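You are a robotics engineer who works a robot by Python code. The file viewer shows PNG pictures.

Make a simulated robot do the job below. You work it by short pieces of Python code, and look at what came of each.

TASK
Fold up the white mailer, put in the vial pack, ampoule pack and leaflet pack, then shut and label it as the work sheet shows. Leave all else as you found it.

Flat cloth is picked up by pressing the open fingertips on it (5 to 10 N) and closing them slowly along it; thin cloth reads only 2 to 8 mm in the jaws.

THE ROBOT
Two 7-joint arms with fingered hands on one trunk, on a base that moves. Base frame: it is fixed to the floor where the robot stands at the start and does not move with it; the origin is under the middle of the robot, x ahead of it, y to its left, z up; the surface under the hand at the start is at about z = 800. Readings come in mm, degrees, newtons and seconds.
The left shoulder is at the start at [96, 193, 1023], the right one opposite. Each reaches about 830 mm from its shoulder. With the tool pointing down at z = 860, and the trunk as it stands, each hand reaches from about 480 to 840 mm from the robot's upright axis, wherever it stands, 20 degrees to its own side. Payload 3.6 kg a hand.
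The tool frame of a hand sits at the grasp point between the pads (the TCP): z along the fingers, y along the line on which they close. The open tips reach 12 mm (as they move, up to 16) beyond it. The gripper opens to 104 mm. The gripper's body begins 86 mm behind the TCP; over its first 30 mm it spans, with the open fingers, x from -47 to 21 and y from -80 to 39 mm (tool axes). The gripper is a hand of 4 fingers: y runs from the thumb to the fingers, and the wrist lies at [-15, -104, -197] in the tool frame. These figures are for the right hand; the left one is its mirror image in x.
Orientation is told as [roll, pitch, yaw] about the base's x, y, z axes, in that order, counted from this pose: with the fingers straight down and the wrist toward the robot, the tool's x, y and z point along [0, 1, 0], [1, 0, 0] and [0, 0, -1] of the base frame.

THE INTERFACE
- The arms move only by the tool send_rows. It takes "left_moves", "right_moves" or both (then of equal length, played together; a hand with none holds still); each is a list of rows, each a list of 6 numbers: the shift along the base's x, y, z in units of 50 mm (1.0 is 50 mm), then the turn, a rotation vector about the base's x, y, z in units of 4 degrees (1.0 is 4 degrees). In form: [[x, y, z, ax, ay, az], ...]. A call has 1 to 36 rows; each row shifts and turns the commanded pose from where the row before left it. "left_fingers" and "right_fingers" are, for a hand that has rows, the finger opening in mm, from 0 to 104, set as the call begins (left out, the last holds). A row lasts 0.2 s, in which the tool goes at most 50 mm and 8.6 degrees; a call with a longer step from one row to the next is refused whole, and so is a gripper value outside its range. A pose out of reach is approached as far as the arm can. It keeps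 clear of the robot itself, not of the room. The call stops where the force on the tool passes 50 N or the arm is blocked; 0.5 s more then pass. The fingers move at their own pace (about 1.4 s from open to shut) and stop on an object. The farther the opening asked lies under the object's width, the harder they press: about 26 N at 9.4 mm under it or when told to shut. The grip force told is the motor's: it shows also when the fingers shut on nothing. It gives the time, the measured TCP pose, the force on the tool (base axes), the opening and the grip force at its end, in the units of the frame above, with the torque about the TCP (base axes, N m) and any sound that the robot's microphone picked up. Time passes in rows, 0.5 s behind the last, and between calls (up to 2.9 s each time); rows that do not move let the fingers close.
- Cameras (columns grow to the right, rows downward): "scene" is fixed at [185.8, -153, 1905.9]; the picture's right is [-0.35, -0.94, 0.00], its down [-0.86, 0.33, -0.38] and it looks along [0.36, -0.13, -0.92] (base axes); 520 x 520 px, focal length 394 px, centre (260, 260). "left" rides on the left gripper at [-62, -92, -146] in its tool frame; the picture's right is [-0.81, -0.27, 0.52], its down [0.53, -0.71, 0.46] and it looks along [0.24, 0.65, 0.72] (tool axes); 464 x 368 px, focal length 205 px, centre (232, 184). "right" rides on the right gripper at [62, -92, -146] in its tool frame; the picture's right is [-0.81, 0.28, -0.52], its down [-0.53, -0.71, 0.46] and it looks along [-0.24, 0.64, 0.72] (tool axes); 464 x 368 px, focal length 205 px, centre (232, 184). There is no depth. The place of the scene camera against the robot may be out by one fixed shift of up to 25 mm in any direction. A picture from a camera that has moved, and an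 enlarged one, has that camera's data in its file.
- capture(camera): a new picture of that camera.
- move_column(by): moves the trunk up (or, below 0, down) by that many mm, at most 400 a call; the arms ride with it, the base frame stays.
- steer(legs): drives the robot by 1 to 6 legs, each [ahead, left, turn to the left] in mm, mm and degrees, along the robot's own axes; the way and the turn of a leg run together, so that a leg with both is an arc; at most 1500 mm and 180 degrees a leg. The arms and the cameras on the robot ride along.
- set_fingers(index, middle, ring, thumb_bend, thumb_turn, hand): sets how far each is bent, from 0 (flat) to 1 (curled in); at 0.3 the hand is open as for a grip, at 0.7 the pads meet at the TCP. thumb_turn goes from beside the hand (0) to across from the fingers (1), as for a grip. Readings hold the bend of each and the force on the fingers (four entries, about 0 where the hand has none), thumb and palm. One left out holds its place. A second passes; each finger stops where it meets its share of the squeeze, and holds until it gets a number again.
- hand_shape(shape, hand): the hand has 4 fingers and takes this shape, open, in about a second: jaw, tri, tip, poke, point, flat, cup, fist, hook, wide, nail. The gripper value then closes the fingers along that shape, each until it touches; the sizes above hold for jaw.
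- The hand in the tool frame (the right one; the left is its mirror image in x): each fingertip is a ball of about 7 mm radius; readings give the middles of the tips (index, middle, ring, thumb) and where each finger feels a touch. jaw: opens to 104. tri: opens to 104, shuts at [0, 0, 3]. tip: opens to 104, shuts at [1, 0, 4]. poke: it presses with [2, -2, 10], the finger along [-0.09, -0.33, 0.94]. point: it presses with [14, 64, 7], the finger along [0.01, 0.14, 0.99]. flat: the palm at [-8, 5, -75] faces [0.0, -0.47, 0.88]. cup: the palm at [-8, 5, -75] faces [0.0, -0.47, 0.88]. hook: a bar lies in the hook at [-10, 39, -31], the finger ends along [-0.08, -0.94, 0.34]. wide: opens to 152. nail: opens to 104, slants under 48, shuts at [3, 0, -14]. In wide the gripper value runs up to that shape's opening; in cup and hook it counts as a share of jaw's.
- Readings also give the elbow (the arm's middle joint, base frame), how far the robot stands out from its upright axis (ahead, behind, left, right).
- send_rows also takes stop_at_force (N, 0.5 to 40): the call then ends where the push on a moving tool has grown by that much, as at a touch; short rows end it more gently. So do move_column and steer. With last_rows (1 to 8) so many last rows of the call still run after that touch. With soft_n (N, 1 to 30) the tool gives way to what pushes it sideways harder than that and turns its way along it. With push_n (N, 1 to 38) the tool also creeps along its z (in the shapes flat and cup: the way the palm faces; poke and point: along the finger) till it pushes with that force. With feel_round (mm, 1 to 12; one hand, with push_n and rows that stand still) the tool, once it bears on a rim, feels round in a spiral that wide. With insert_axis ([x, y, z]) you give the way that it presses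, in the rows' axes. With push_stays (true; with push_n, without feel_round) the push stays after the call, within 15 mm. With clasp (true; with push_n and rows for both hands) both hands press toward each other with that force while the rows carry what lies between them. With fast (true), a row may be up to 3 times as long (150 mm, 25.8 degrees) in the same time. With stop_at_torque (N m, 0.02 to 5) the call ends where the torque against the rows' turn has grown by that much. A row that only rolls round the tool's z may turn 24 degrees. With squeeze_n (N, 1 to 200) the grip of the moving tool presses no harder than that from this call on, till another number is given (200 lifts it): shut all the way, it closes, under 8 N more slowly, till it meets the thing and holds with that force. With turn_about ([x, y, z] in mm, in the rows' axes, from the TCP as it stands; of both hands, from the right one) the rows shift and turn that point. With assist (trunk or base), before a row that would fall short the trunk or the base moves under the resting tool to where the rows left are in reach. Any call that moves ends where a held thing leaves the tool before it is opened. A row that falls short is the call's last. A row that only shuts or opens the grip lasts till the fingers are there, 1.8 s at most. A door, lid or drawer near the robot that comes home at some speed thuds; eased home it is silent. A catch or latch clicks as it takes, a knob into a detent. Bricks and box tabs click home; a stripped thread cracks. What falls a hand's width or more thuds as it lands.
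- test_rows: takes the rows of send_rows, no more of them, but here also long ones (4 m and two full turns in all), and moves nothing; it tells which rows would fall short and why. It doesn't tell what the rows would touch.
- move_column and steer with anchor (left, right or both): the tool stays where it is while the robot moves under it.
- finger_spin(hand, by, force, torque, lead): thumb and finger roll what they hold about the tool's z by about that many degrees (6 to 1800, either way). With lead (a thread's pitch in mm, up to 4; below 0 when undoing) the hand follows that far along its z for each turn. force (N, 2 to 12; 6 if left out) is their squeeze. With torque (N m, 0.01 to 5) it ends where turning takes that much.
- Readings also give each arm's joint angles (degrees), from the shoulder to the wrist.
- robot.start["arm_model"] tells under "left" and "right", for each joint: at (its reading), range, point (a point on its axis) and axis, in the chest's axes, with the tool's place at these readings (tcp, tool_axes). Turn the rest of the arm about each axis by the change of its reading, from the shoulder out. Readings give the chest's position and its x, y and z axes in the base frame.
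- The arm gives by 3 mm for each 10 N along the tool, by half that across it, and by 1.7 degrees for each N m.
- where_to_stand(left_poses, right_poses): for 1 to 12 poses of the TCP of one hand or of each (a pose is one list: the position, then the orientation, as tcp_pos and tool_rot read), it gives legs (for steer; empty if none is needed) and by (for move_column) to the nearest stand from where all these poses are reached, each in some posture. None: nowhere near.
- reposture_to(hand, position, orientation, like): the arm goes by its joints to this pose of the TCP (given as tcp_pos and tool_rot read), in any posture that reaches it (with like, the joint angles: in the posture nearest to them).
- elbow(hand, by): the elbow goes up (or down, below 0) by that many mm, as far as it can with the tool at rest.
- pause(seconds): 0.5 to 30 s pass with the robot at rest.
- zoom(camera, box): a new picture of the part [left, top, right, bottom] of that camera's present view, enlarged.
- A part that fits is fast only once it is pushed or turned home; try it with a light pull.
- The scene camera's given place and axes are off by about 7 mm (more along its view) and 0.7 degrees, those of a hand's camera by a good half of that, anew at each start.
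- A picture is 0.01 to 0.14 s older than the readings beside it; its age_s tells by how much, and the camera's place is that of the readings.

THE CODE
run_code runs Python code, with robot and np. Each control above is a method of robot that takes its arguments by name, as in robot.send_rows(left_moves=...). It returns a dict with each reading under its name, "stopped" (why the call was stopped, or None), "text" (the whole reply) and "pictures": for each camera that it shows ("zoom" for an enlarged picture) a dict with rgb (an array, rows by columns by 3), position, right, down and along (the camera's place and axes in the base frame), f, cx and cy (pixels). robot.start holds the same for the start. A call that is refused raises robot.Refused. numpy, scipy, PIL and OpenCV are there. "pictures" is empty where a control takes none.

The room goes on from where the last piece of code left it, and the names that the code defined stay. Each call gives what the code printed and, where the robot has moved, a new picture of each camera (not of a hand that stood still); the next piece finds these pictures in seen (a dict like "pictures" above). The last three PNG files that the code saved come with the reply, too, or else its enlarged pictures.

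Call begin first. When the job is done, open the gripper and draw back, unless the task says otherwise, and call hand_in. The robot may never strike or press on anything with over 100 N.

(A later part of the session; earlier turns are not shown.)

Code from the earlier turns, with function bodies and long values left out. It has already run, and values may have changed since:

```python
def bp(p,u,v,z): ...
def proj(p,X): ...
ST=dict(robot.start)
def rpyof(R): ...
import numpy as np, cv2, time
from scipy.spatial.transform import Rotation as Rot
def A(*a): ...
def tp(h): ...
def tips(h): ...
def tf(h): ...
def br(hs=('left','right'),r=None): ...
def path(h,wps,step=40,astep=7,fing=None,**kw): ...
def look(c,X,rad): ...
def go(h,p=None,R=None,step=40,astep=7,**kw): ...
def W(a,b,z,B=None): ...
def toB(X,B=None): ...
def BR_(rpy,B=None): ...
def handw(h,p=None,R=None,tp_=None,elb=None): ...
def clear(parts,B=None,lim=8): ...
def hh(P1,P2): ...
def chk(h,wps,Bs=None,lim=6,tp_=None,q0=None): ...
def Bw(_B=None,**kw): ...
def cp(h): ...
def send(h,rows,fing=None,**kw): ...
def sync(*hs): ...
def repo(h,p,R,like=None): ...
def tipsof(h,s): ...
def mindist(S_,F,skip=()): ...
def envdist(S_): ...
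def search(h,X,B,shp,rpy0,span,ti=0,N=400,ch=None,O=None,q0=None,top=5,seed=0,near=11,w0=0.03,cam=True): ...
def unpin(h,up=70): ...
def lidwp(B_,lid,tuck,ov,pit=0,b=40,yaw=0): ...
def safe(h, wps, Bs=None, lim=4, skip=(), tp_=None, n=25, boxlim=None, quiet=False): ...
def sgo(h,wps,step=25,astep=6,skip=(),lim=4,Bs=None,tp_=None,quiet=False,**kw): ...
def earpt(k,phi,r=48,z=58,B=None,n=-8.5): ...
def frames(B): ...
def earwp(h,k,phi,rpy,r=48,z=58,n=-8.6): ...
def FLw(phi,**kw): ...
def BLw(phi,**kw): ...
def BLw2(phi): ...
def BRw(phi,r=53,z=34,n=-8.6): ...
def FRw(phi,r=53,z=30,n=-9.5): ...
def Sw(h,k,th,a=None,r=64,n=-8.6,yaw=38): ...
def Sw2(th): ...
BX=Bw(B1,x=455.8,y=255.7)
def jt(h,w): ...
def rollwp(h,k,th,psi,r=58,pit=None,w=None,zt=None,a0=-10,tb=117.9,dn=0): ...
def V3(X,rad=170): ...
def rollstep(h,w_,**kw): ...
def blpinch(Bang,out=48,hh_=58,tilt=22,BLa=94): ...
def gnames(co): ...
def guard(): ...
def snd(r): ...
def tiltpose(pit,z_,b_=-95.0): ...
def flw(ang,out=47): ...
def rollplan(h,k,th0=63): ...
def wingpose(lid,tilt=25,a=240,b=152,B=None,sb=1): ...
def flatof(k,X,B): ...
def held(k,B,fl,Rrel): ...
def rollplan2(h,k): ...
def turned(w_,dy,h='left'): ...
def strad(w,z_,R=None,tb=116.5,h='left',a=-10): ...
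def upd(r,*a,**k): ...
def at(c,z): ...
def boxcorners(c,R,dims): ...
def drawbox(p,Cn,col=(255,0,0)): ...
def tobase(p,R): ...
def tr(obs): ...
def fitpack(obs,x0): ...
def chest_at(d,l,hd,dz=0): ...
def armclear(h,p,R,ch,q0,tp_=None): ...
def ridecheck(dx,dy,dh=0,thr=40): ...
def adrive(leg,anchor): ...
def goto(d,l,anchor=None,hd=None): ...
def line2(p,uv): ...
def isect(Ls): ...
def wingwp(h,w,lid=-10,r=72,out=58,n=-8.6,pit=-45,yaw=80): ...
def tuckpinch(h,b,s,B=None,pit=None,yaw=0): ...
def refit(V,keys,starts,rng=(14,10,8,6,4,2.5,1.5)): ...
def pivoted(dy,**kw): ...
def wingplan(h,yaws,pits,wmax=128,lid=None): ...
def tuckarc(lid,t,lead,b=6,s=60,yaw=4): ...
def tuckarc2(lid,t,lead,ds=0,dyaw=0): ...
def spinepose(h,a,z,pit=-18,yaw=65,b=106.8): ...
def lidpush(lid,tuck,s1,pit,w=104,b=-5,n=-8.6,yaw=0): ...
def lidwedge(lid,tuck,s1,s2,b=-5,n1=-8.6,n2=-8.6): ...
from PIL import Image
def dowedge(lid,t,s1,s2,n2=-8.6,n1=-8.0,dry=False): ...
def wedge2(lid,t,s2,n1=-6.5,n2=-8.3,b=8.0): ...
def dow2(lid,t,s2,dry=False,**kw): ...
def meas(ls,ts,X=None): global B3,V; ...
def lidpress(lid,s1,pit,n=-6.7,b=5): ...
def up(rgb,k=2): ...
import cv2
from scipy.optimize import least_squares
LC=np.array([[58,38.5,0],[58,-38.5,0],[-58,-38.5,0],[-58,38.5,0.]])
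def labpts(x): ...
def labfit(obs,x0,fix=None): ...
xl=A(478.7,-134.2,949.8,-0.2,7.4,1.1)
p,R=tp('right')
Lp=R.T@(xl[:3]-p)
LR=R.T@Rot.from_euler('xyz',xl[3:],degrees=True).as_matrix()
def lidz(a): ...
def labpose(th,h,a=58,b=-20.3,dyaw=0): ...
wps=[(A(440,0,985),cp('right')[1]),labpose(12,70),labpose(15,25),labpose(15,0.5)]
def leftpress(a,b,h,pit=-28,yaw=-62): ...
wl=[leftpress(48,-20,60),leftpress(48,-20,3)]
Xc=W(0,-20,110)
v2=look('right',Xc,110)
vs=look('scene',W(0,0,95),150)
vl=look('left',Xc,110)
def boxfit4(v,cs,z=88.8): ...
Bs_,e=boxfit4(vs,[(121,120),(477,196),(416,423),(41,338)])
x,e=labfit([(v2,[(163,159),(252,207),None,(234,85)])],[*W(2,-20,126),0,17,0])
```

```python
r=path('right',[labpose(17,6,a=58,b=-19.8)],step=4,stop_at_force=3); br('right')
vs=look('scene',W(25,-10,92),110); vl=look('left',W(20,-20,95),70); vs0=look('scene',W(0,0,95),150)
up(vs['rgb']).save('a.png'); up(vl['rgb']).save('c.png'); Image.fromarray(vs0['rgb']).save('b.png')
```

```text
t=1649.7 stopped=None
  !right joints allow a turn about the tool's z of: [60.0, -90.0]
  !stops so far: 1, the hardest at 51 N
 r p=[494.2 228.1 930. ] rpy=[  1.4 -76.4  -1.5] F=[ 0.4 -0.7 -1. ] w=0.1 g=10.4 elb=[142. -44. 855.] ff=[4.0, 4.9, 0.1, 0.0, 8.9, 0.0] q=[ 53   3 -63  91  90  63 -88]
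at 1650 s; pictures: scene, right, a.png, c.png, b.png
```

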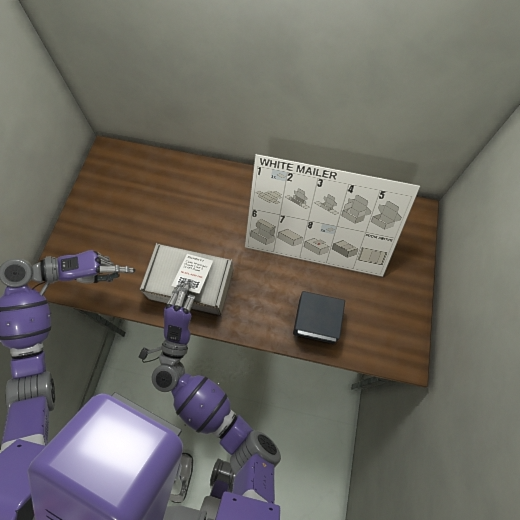

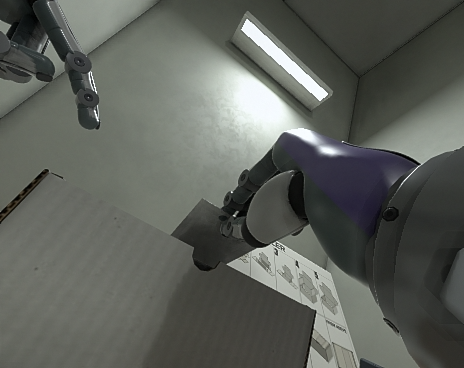

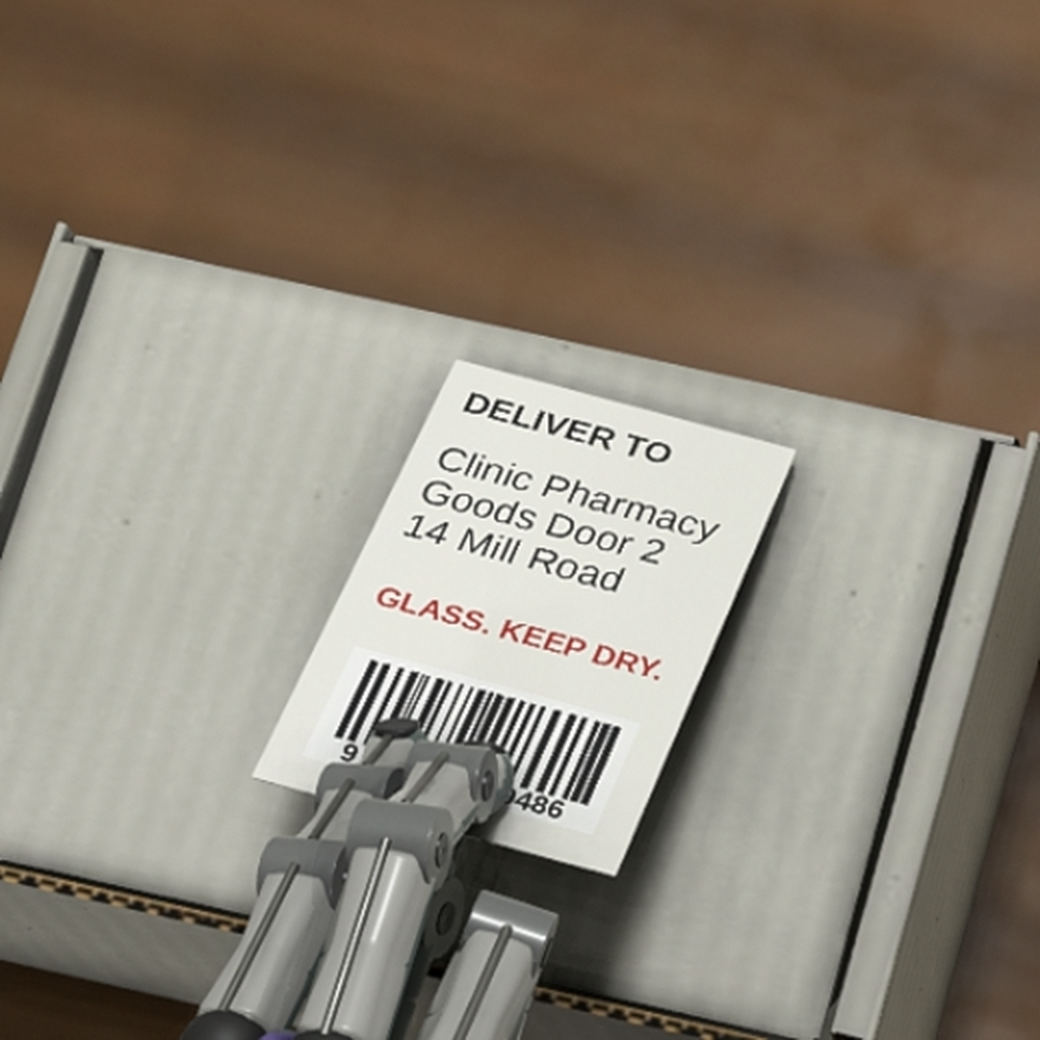

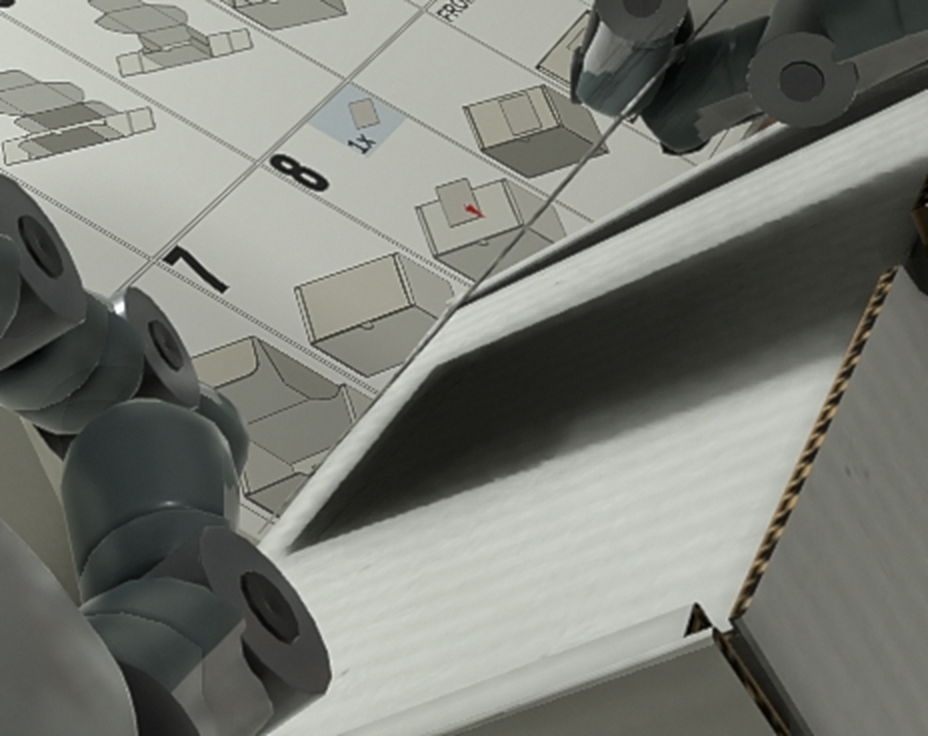

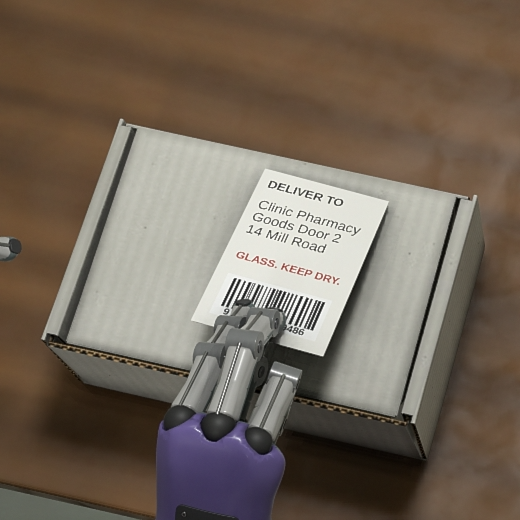

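```python
cs=[(456,360),(796,450),(616,875),(252,775)]
for hh_ in (93,96,99):
    print(hh_,[toB(bp(vs,c[0]/2,c[1]/2,Bs_['z']+h),Bs_).round(1)[:2].tolist() for c,h in zip(cs,(hh_,hh_,hh_+34,hh_+34))])
print('box',[toB(bp(vs,c[0]/2,c[1]/2,Bs_['z']+88.8),Bs_).round(1)[:2].tolist() for c in [(60,224),(1035,433),(100,250),(980,440),(600,343)]])
p,R=tp('right'); c=p+R@Lp; Rl=R@LR; print([toB(c+Rl@P).round(1).tolist() for P in LC])
```

```text
93 [[57.7, 15.6], [54.0, -61.2], [-54.6, -57.5], [-50.9, 19.6]]
96 [[56.6, 14.7], [52.9, -61.8], [-55.4, -58.2], [-51.7, 18.8]]
99 [[55.5, 13.9], [51.9, -62.4], [-56.2, -58.8], [-52.5, 17.9]]
box [[70.7, 110.2], [70.9, -109.2], [66.7, 99.7], [66.7, -98.1], [70.1, -12.4]]
[[57.5, 19.0, 95.6], [57.7, -58.0, 95.6], [-53.2, -58.3, 129.7], [-53.4, 18.7, 129.7]]
at 1650 s; pictures: none, as the robot has not moved
```

```python
v2=look('right',W(-25,-15,120),65); vl=look('left',W(50,-20,95),40)
up(v2['rgb']).save('a.png'); up(vl['rgb']).save('c.png')
P=[c+Rl@q for q in LC]; print([np.round(2*np.array(proj(v2,X)[:2])) for X in P]); print([np.round(2*np.array(proj(vl,X)[:2])) for X in P])
print(ST['right_fingertips'],ST['right_touch'],ST['right_torque'])
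```

```text
[array([149., 433.]), array([441., 582.]), array([768., 427.]), array([381., 194.])]
[array([273., 581.]), array([551., 239.]), array([1211., -506.]), array([ 981., -209.])]
[[7.8, 3.4, 3.9], [-7.4, 2.9, 4.9], [-25.4, -4.5, -66.0], [0.5, -6.9, 4.1]] [[7.5, -1.0, 3.0], [-7.9, -0.8, 2.6], None, [0.1, -1.4, 2.5]] [0.0, 0.01, -0.03]
at 1650 s; pictures: a.png, c.png
```

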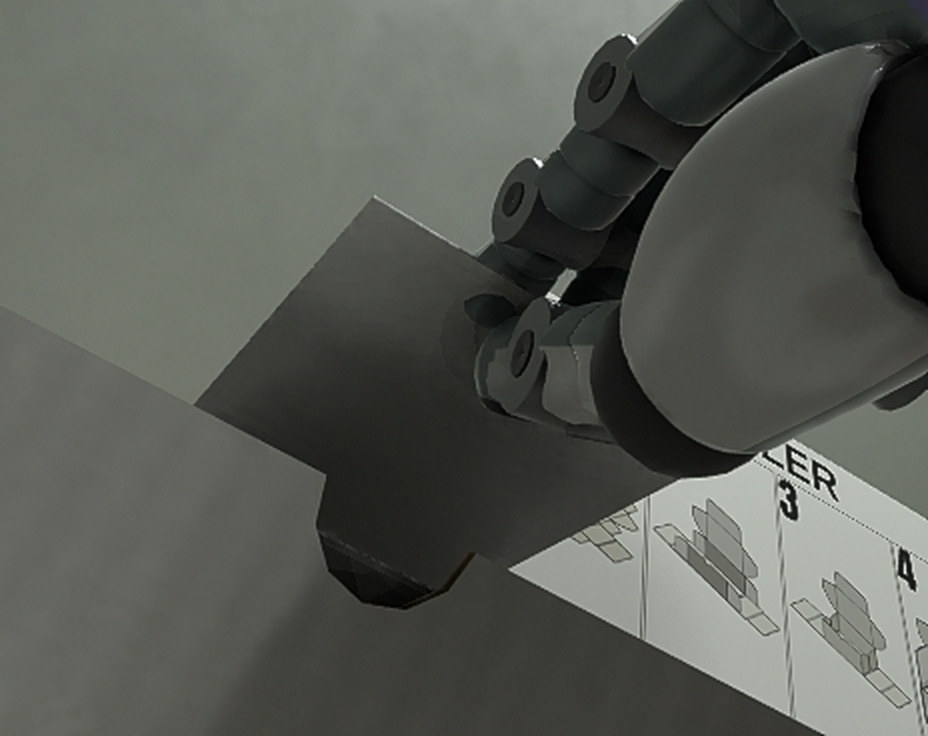

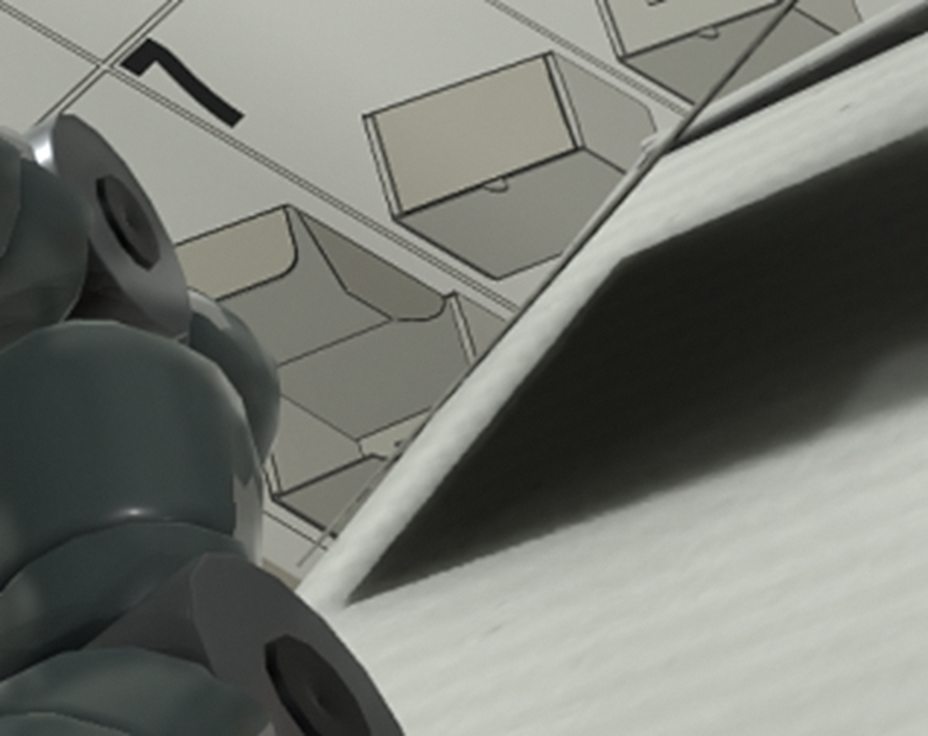

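```python
r=path('right',[labpose(17,5,a=60.8,b=-16.8,dyaw=2.2)],step=3,astep=1); br('right')
def labmeas(show=True):
    global vs
    vs=look('scene',W(25,-10,92),110)
    if show: up(vs['rgb']).save('a.png')
labmeas()
def labcorners(v,guess):
    g=cv2.cvtColor(v['rgb'],cv2.COLOR_RGB2GRAY); g=cv2.resize(g,None,fx=2,fy=2,interpolation=cv2.INTER_CUBIC)
    return cv2.cornerSubPix(g,np.float32(guess).reshape(-1,1,2),(12,12),(-1,-1),(3,50,0.01)).reshape(-1,2)
vl=look('left',W(50,-20,95),40); up(vl['rgb']).save('c.png')
```

```text
t=1650.7 stopped=None
  !right joints allow a turn about the tool's z of: [60.0, -90.0]
  !stops so far: 1, the hardest at 51 N
 r p=[497.6 226.2 930.1] rpy=[  1.2 -76.4   0.6] F=[-0.5 -0.3  0. ] w=0.1 g=10.5 elb=[144. -48. 858.] ff=[4.0, 4.9, 0.1, 0.0, 8.9, 0.1] q=[ 53   4 -63  91  90  62 -86]
at 1651 s; pictures: scene, a.png, c.png
```

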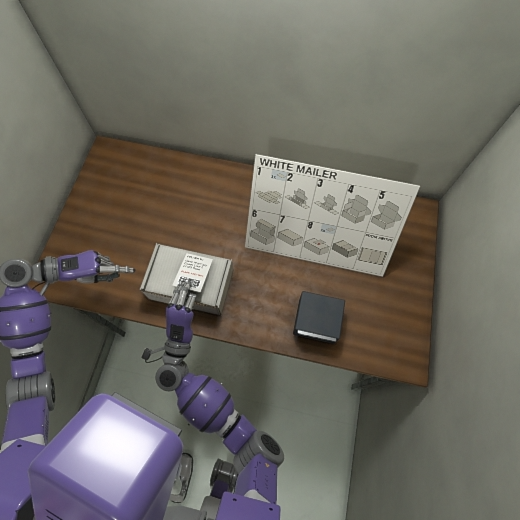

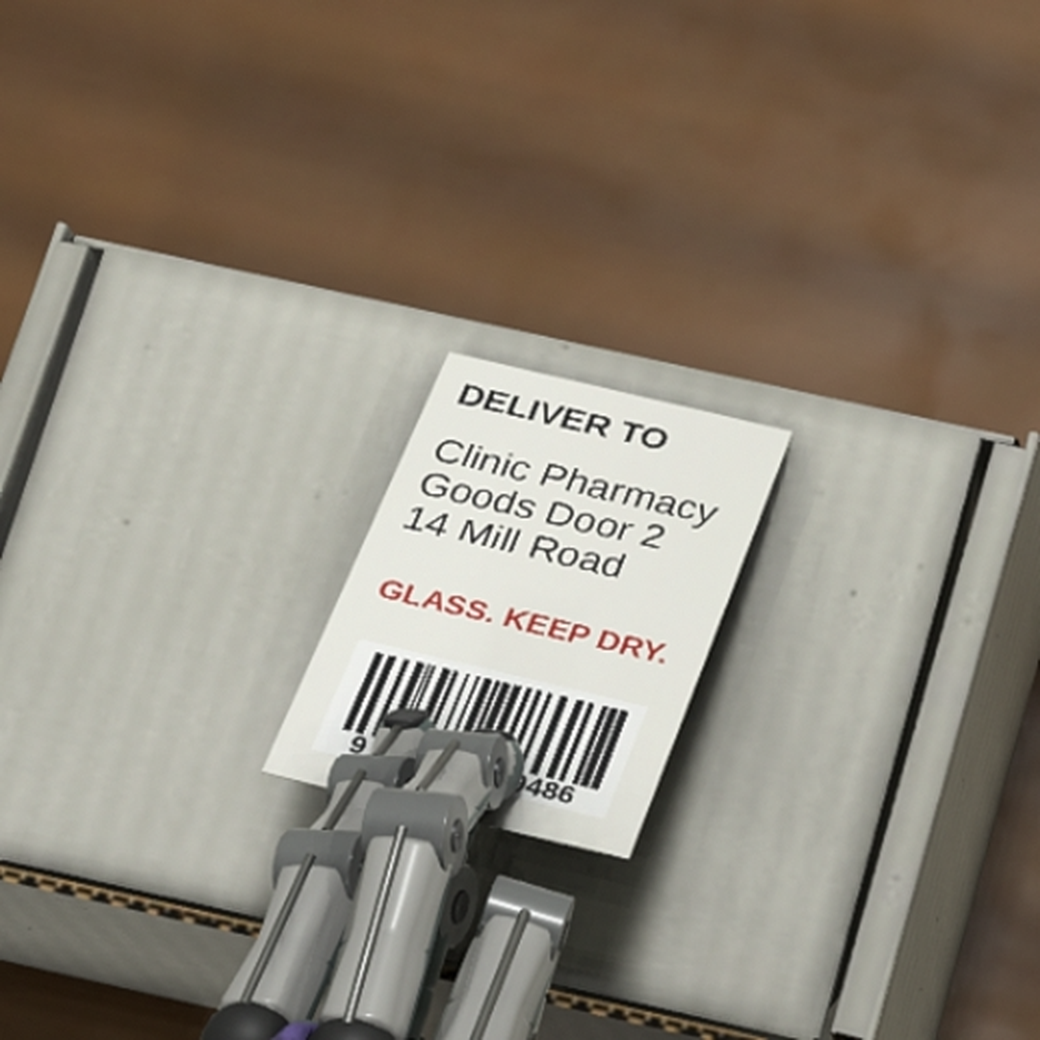

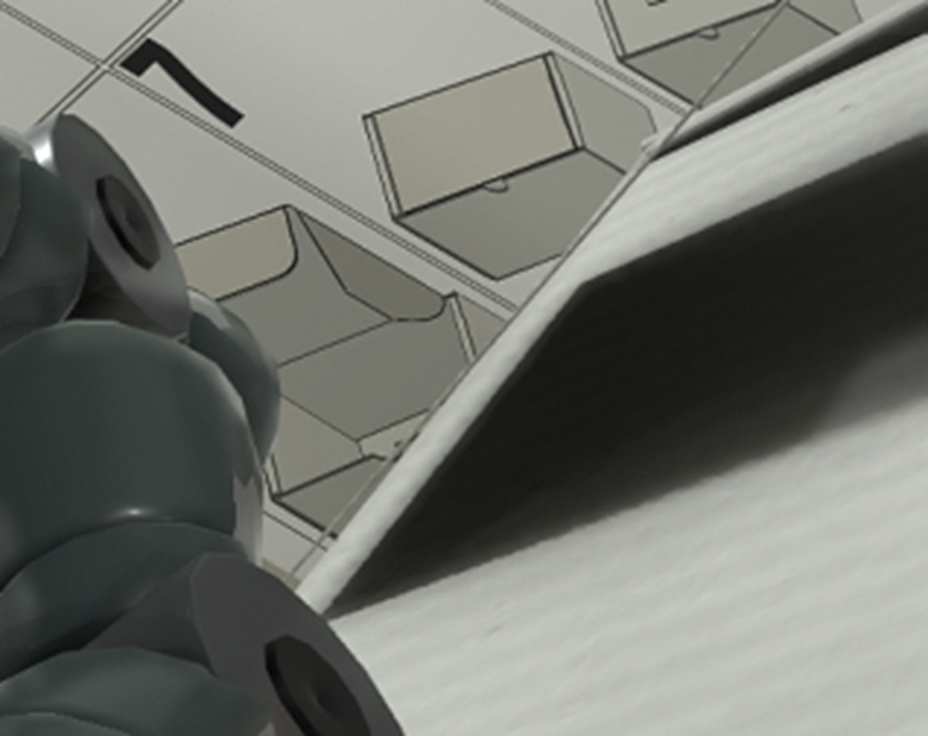

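```python
cs=[(449,352),(792,430),(630,858),(262,770)]
for hh_ in (93,95.5):
    print(hh_,[toB(bp(vs,c[0]/2,c[1]/2,Bs_['z']+h),Bs_).round(1)[:2].tolist() for c,h in zip(cs,(hh_,hh_,hh_+34,hh_+34))])
wl=[(cp('left')[0]+A(10,0,45),BR_([0,-25,-62])),leftpress(47,-20,55,pit=-20)]
chk('left',wl+[leftpress(47,-20,3,pit=-20)])
r=sgo('left',wl,lim=10,step=25); br('left'); print(toB(tips('left')[0]))
```

```text
93 [[59.2, 17.6], [58.3, -59.1], [-50.6, -59.2], [-49.4, 18.0]]
95.5 [[58.2, 16.9], [57.4, -59.6], [-51.3, -59.8], [-50.1, 17.3]]
0 err0 [ 67  36   6  80  87 -93 -56] elb [180. 517. 957.] {} (124, 'index', 'index')
1 err0 [ 78  22 -12  74  72 -82 -48] elb [242. 444. 967.] {} (59, 'thumb', 'index')
2 err0 [ 74  21 -12  70  73 -78 -54] elb [229. 441. 949.] {'index-lid': 3.0} (55, 'thumb', 'index')
left near: {} q_end [ 79  24 -15  74  75 -80 -48]
t=1653.5 stopped=None
  !left joints allow a turn about the tool's z of: [50.0, -200.0]
  !stops so far: 1, the hardest at 51 N
 l p=[569.  282.6 936.5] rpy=[  0.2 -20.2 -62.2] F=[ 0.5 -0.2 -0.2] w=0.0 g=0.0 elb=[242. 441. 963.] ff=[0.1, 0.0, 0.0, 0.0, 0.0, 0.1] q=[ 77  20  -9  75  70 -84 -48]
[ 43.4 -20.  156.1]
at 1654 s; pictures: scene, left
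```

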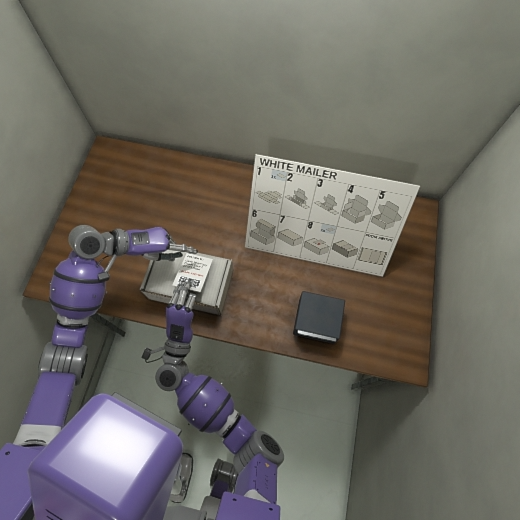

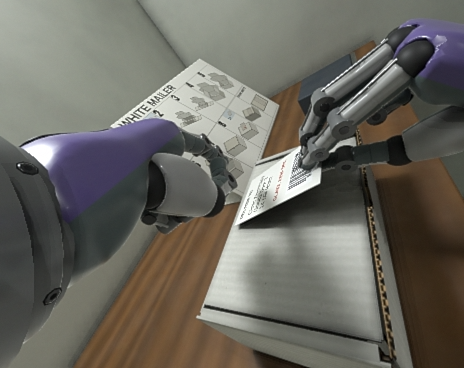

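```python
r=path('right',[labpose(17,-0.5,a=61.0,b=-16.2,dyaw=2.4)],step=1.5,astep=1,stop_at_force=3); br('right')
X=tips('left')[0]; d_=W(52,-20,115)-X
r=go('left',cp('left')[0]+d_,step=10); print(toB(tips('left')[0]).round(1))
vl=look('left',W(30,-20,100),70); up(vl['rgb']).save('c.png'); labmeas()
```

```text
t=1654.7 stopped=None
  !right joints allow a turn about the tool's z of: [70.0, -90.0]
  !stops so far: 1, the hardest at 51 N
 r p=[496.2 227.8 924.2] rpy=[  1.1 -76.4   1.2] F=[-1.5  0.4  0.6] w=0.1 g=9.8 elb=[143. -49. 860.] ff=[3.9, 4.9, 0.0, 0.1, 9.0, 0.0] q=[ 53   4 -63  91  90  61 -85]
[ 53.1 -22.  113.4]
at 1656 s; pictures: scene, right, left, c.png, a.png
```

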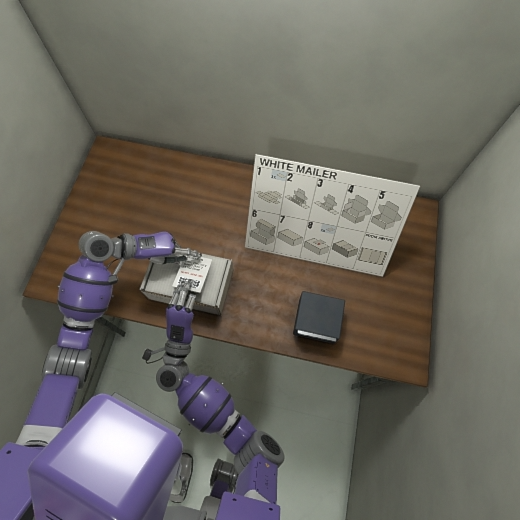

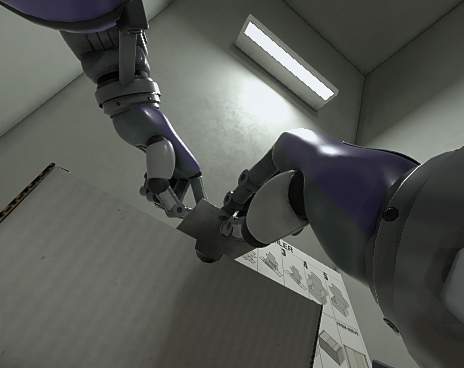

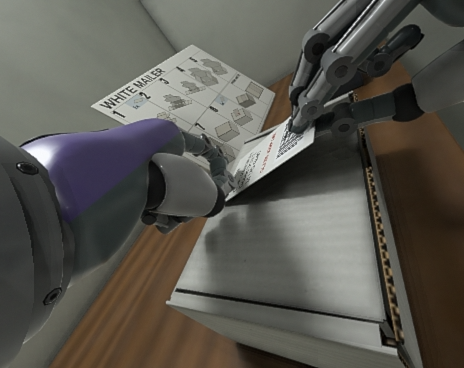

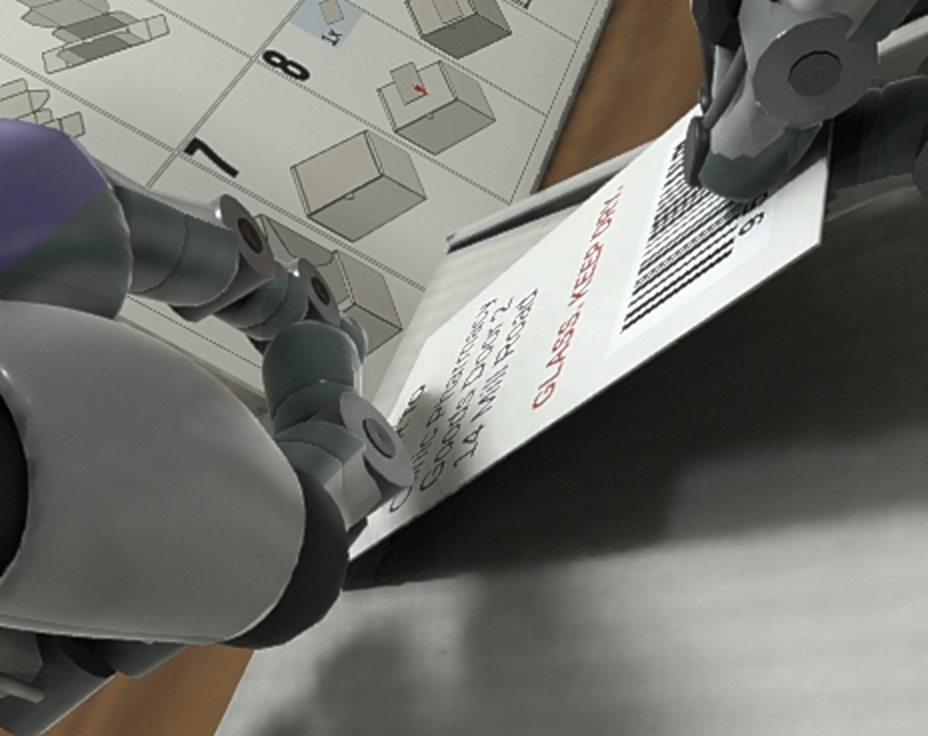

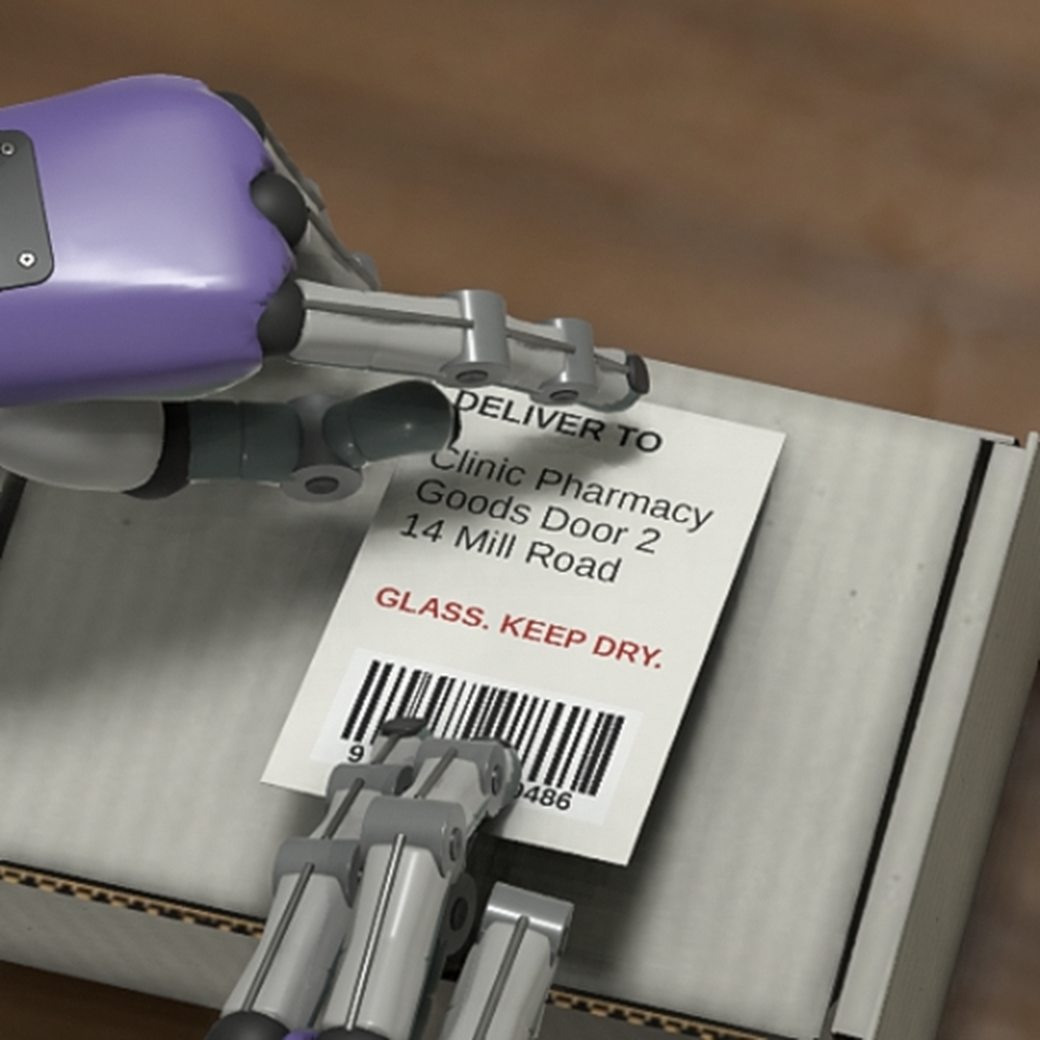

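```python
print([toB(t_).round(1) for t_ in tips('left')])
print([toB(bp(vs,c[0]/2,c[1]/2,Bs_['z']+h),Bs_).round(1)[:2].tolist() for c,h in zip([(785,433),(627,865),(261,781)],(90,124,124))])
r=go('left',cp('left')[0]+A(-1.5,1.5,-8),step=4); print(toB(tips('left')[0]).round(1),ST['left_finger forces'])
for i in range(6):
    r=send('left',[[0,0,-0.02,0,0,0]]*2); print(toB(tips('left')[0]).round(1),ST['left_finger forces'],ST['right_finger forces'],np.round(tf('left'),1))
    if ST['left_finger forces'][0]>1.8: break
vl=look('left',W(30,-20,100),70); up(vl['rgb']).save('c.png'); labmeas()
```

```text
[array([ 53.1, -22. , 113.4]), array([ 35.2,  62.7, 142.7]), array([ 46.2,  74.3, 147.8]), array([ 31.3,   9.7, 127.6])]
[[58.4, -57.2], [-51.3, -58.4], [-50.9, 18.4]]
[ 52.8 -19.4 107.1] [0.0, 0.0, 0.1, 0.0, 0.1, 0.0]
[ 53.7 -20.8 104. ] [0.0, 0.0, 0.0, 0.0, 0.1, 0.0] [3.8, 4.8, 0.0, 0.1, 8.5, 0.0] [ 0.7 -0.4 -0.5]
[ 52.6 -19.2 102. ] [0.0, 0.0, 0.0, 0.0, 0.0, 0.0] [3.9, 4.5, 0.1, 0.0, 8.4, 0.0] [-0.3 -0.2 -0.5]
[ 52.5 -18.2 100.6] [0.0, 0.1, 0.1, 0.0, 0.0, 0.0] [3.9, 4.5, 0.1, 0.0, 8.4, 0.1] [ 0.8  0.1 -0.3]
[ 51.3 -18.   99.5] [0.2, 0.0, 0.1, 0.1, 0.1, 0.0] [4.0, 4.4, 0.1, 0.1, 8.5, 0.0] [ 0.5 -0.2  0.8]
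[ 53.8 -21.6  95.9] [1.1, 0.1, 0.0, 0.0, 0.0, 0.1] [3.9, 4.5, 0.1, 0.0, 8.4, 0.0] [-0.6  0.1  0.5]
[ 54.3 -21.9  95.8] [2.2, 0.0, 0.1, 0.0, 0.3, 0.1] [3.9, 4.4, 0.0, 0.1, 8.4, 0.0] [-0.6  0.1  2.7]
at 1661 s; pictures: scene, left, c.png, a.png
```

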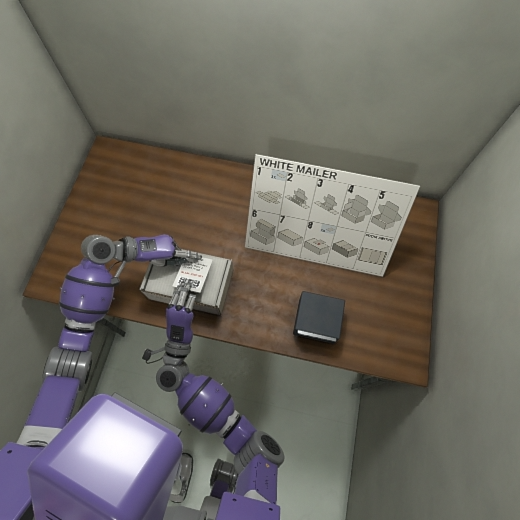

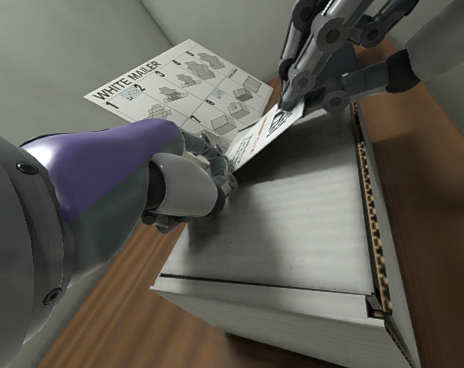

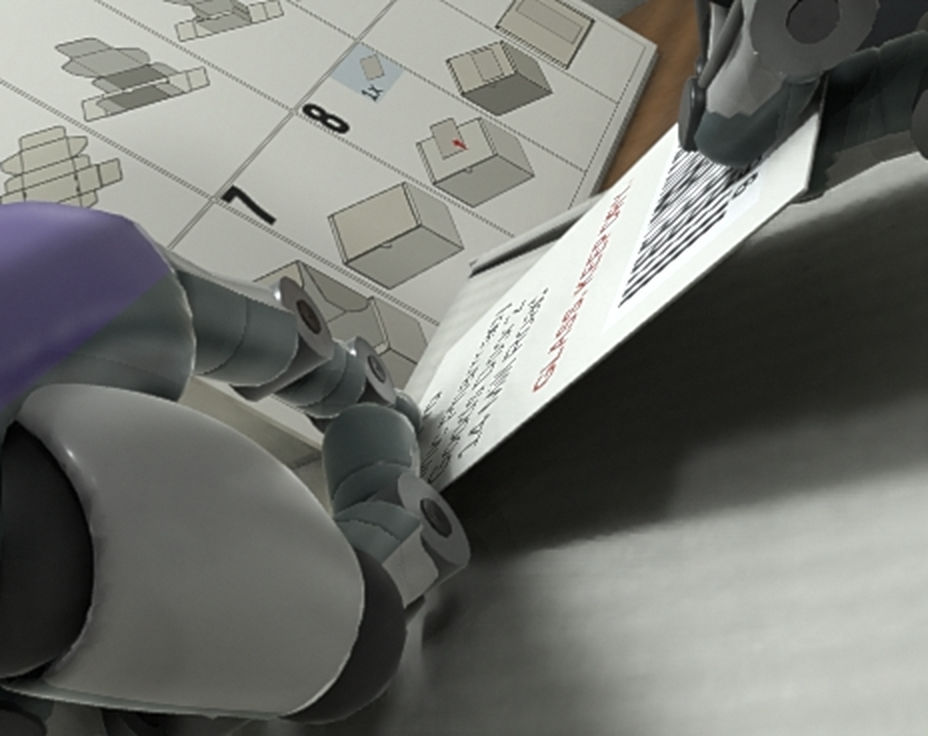

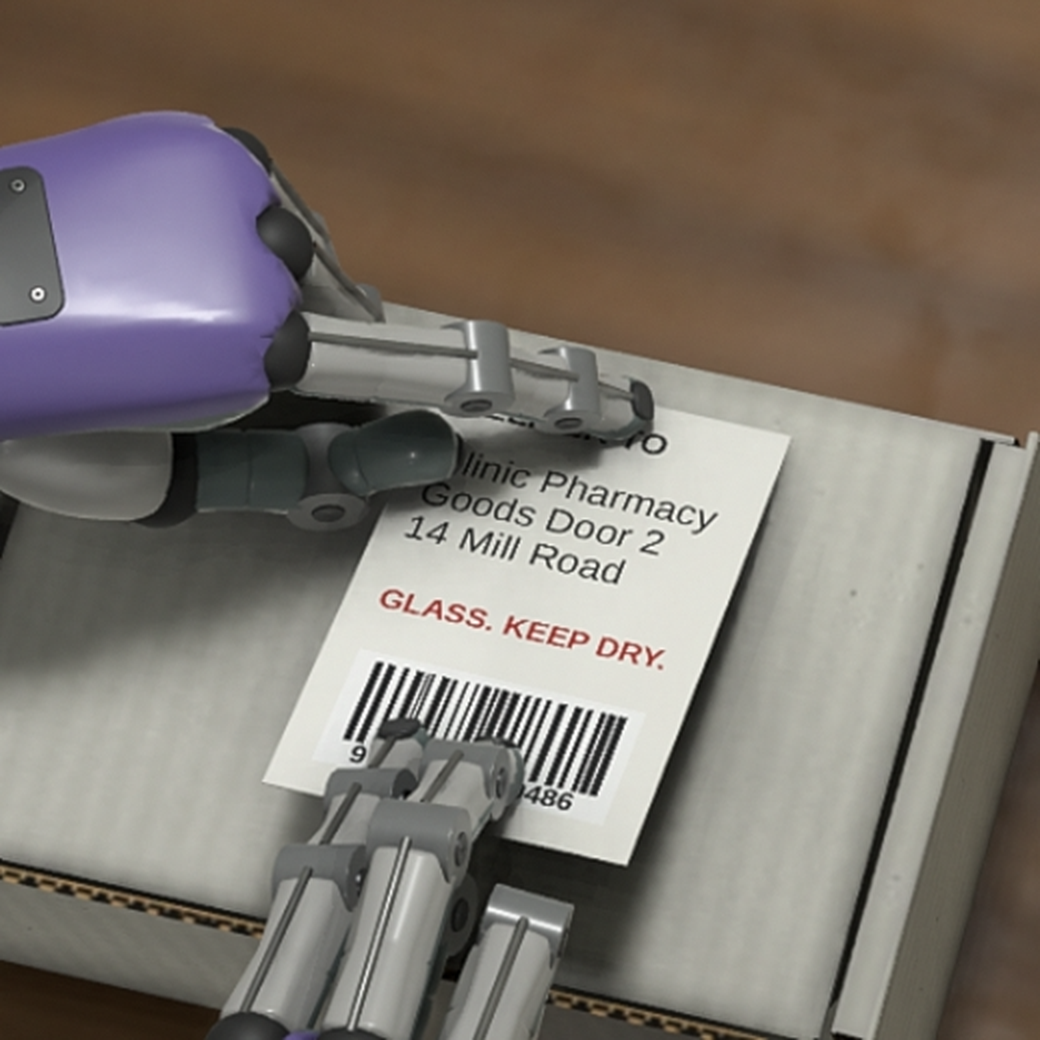

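```python
r=send('left',[[0,0,-0.02,0,0,0]]*1); print(ST['left_finger forces'])
r=upd(robot.set_fingers(index=0.52,middle=0.52,hand='right')); print(ST['right_fingertips'],ST['right_finger forces'],ST['left_finger forces'])
vl=look('left',W(-10,-20,100),80); up(vl['rgb']).save('c.png'); labmeas()
print([toB(t_).round(1) for t_ in tips('right')], clear(handw('right'),BX,15))
```

```text
[2.9, 0.0, 0.0, 0.0, 0.4, 0.0]
[[9.8, 12.7, 7.3], [-6.7, 14.3, 3.8], [-25.4, -4.5, -66.0], [0.5, -8.5, 3.3]] [0.1, 0.0, 0.0, 0.0, 0.4, 0.0] [3.5, 0.0, 0.0, 0.0, 0.6, 0.0]
[array([-34.8,  -7.4, 133.2]), array([-37.2, -24. , 135.5]), array([-108.7,  -45.3,  133.7]), array([-43.3, -16.9, 113.5])] {'thumb-F': 4.8, 'thumb-lid': 12.3, 'thumb-tuck': 12.5}
at 1663 s; pictures: scene, right, c.png, a.png
```

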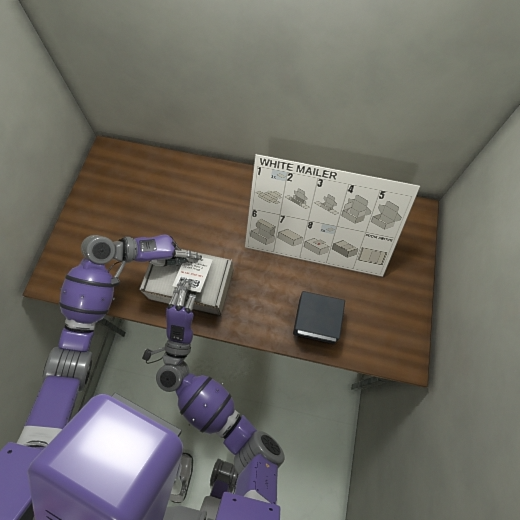

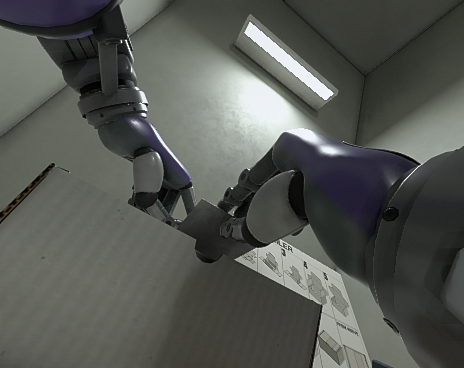

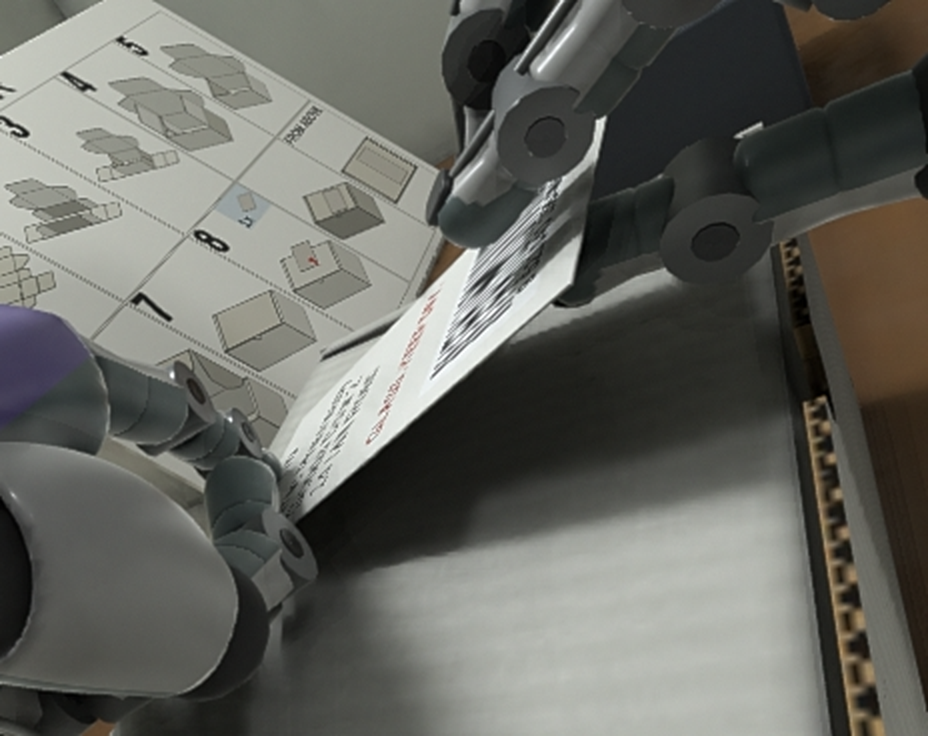

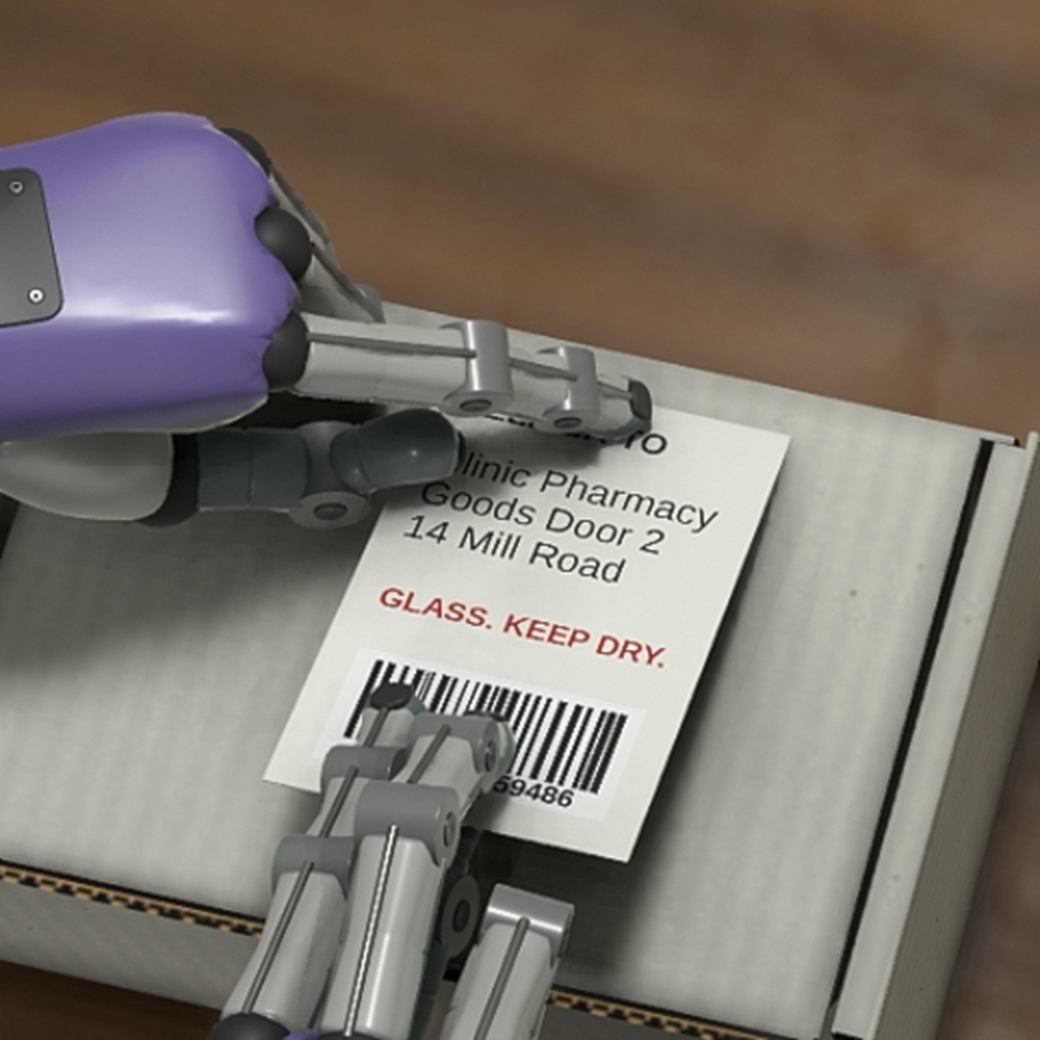

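```python
p,R=cp('right')
wps=[(p+A(*d),R) for d in ((-10,0,-1),(-17,0,-5),(-24,0,-8),(-36,0,-8))]
for w_ in wps: print(clear(handw('right',*w_),BX,10))
for w_ in wps:
    r=path('right',[w_],step=1.5); print(r['stopped'],toB(tips('right')[3]).round(1),ST['right_finger forces'],ST['left_finger forces'])
    if r['stopped']: sync('right')
vl=look('left',W(-10,-20,100),80); up(vl['rgb']).save('c.png'); labmeas()
```

```text
{'thumb-F': 3.6}
{'thumb-F': 3.0}
{'thumb-F': 4.0}
{'thumb-F': 9.8}
None [-52.3 -18.2 112.5] [0.0, 0.0, 0.0, 0.1, 0.2, 0.1] [3.9, 0.1, 0.1, 0.1, 0.0, 0.0]
None [-58.4 -17.5 108.5] [0.0, 0.0, 0.0, 0.0, 0.1, 0.0] [3.8, 0.0, 0.0, 0.0, 0.1, 0.0]
None [-66.9 -18.4 104.6] [0.0, 0.0, 0.1, 0.0, 0.0, 0.0] [2.7, 0.0, 0.0, 0.0, 0.0, 0.1]
None [-77.3 -17.8 105.1] [0.0, 0.0, 0.0, 0.1, 0.0, 0.1] [2.2, 0.0, 0.0, 0.0, 0.1, 0.0]
at 1670 s; pictures: scene, right, c.png, a.png
```

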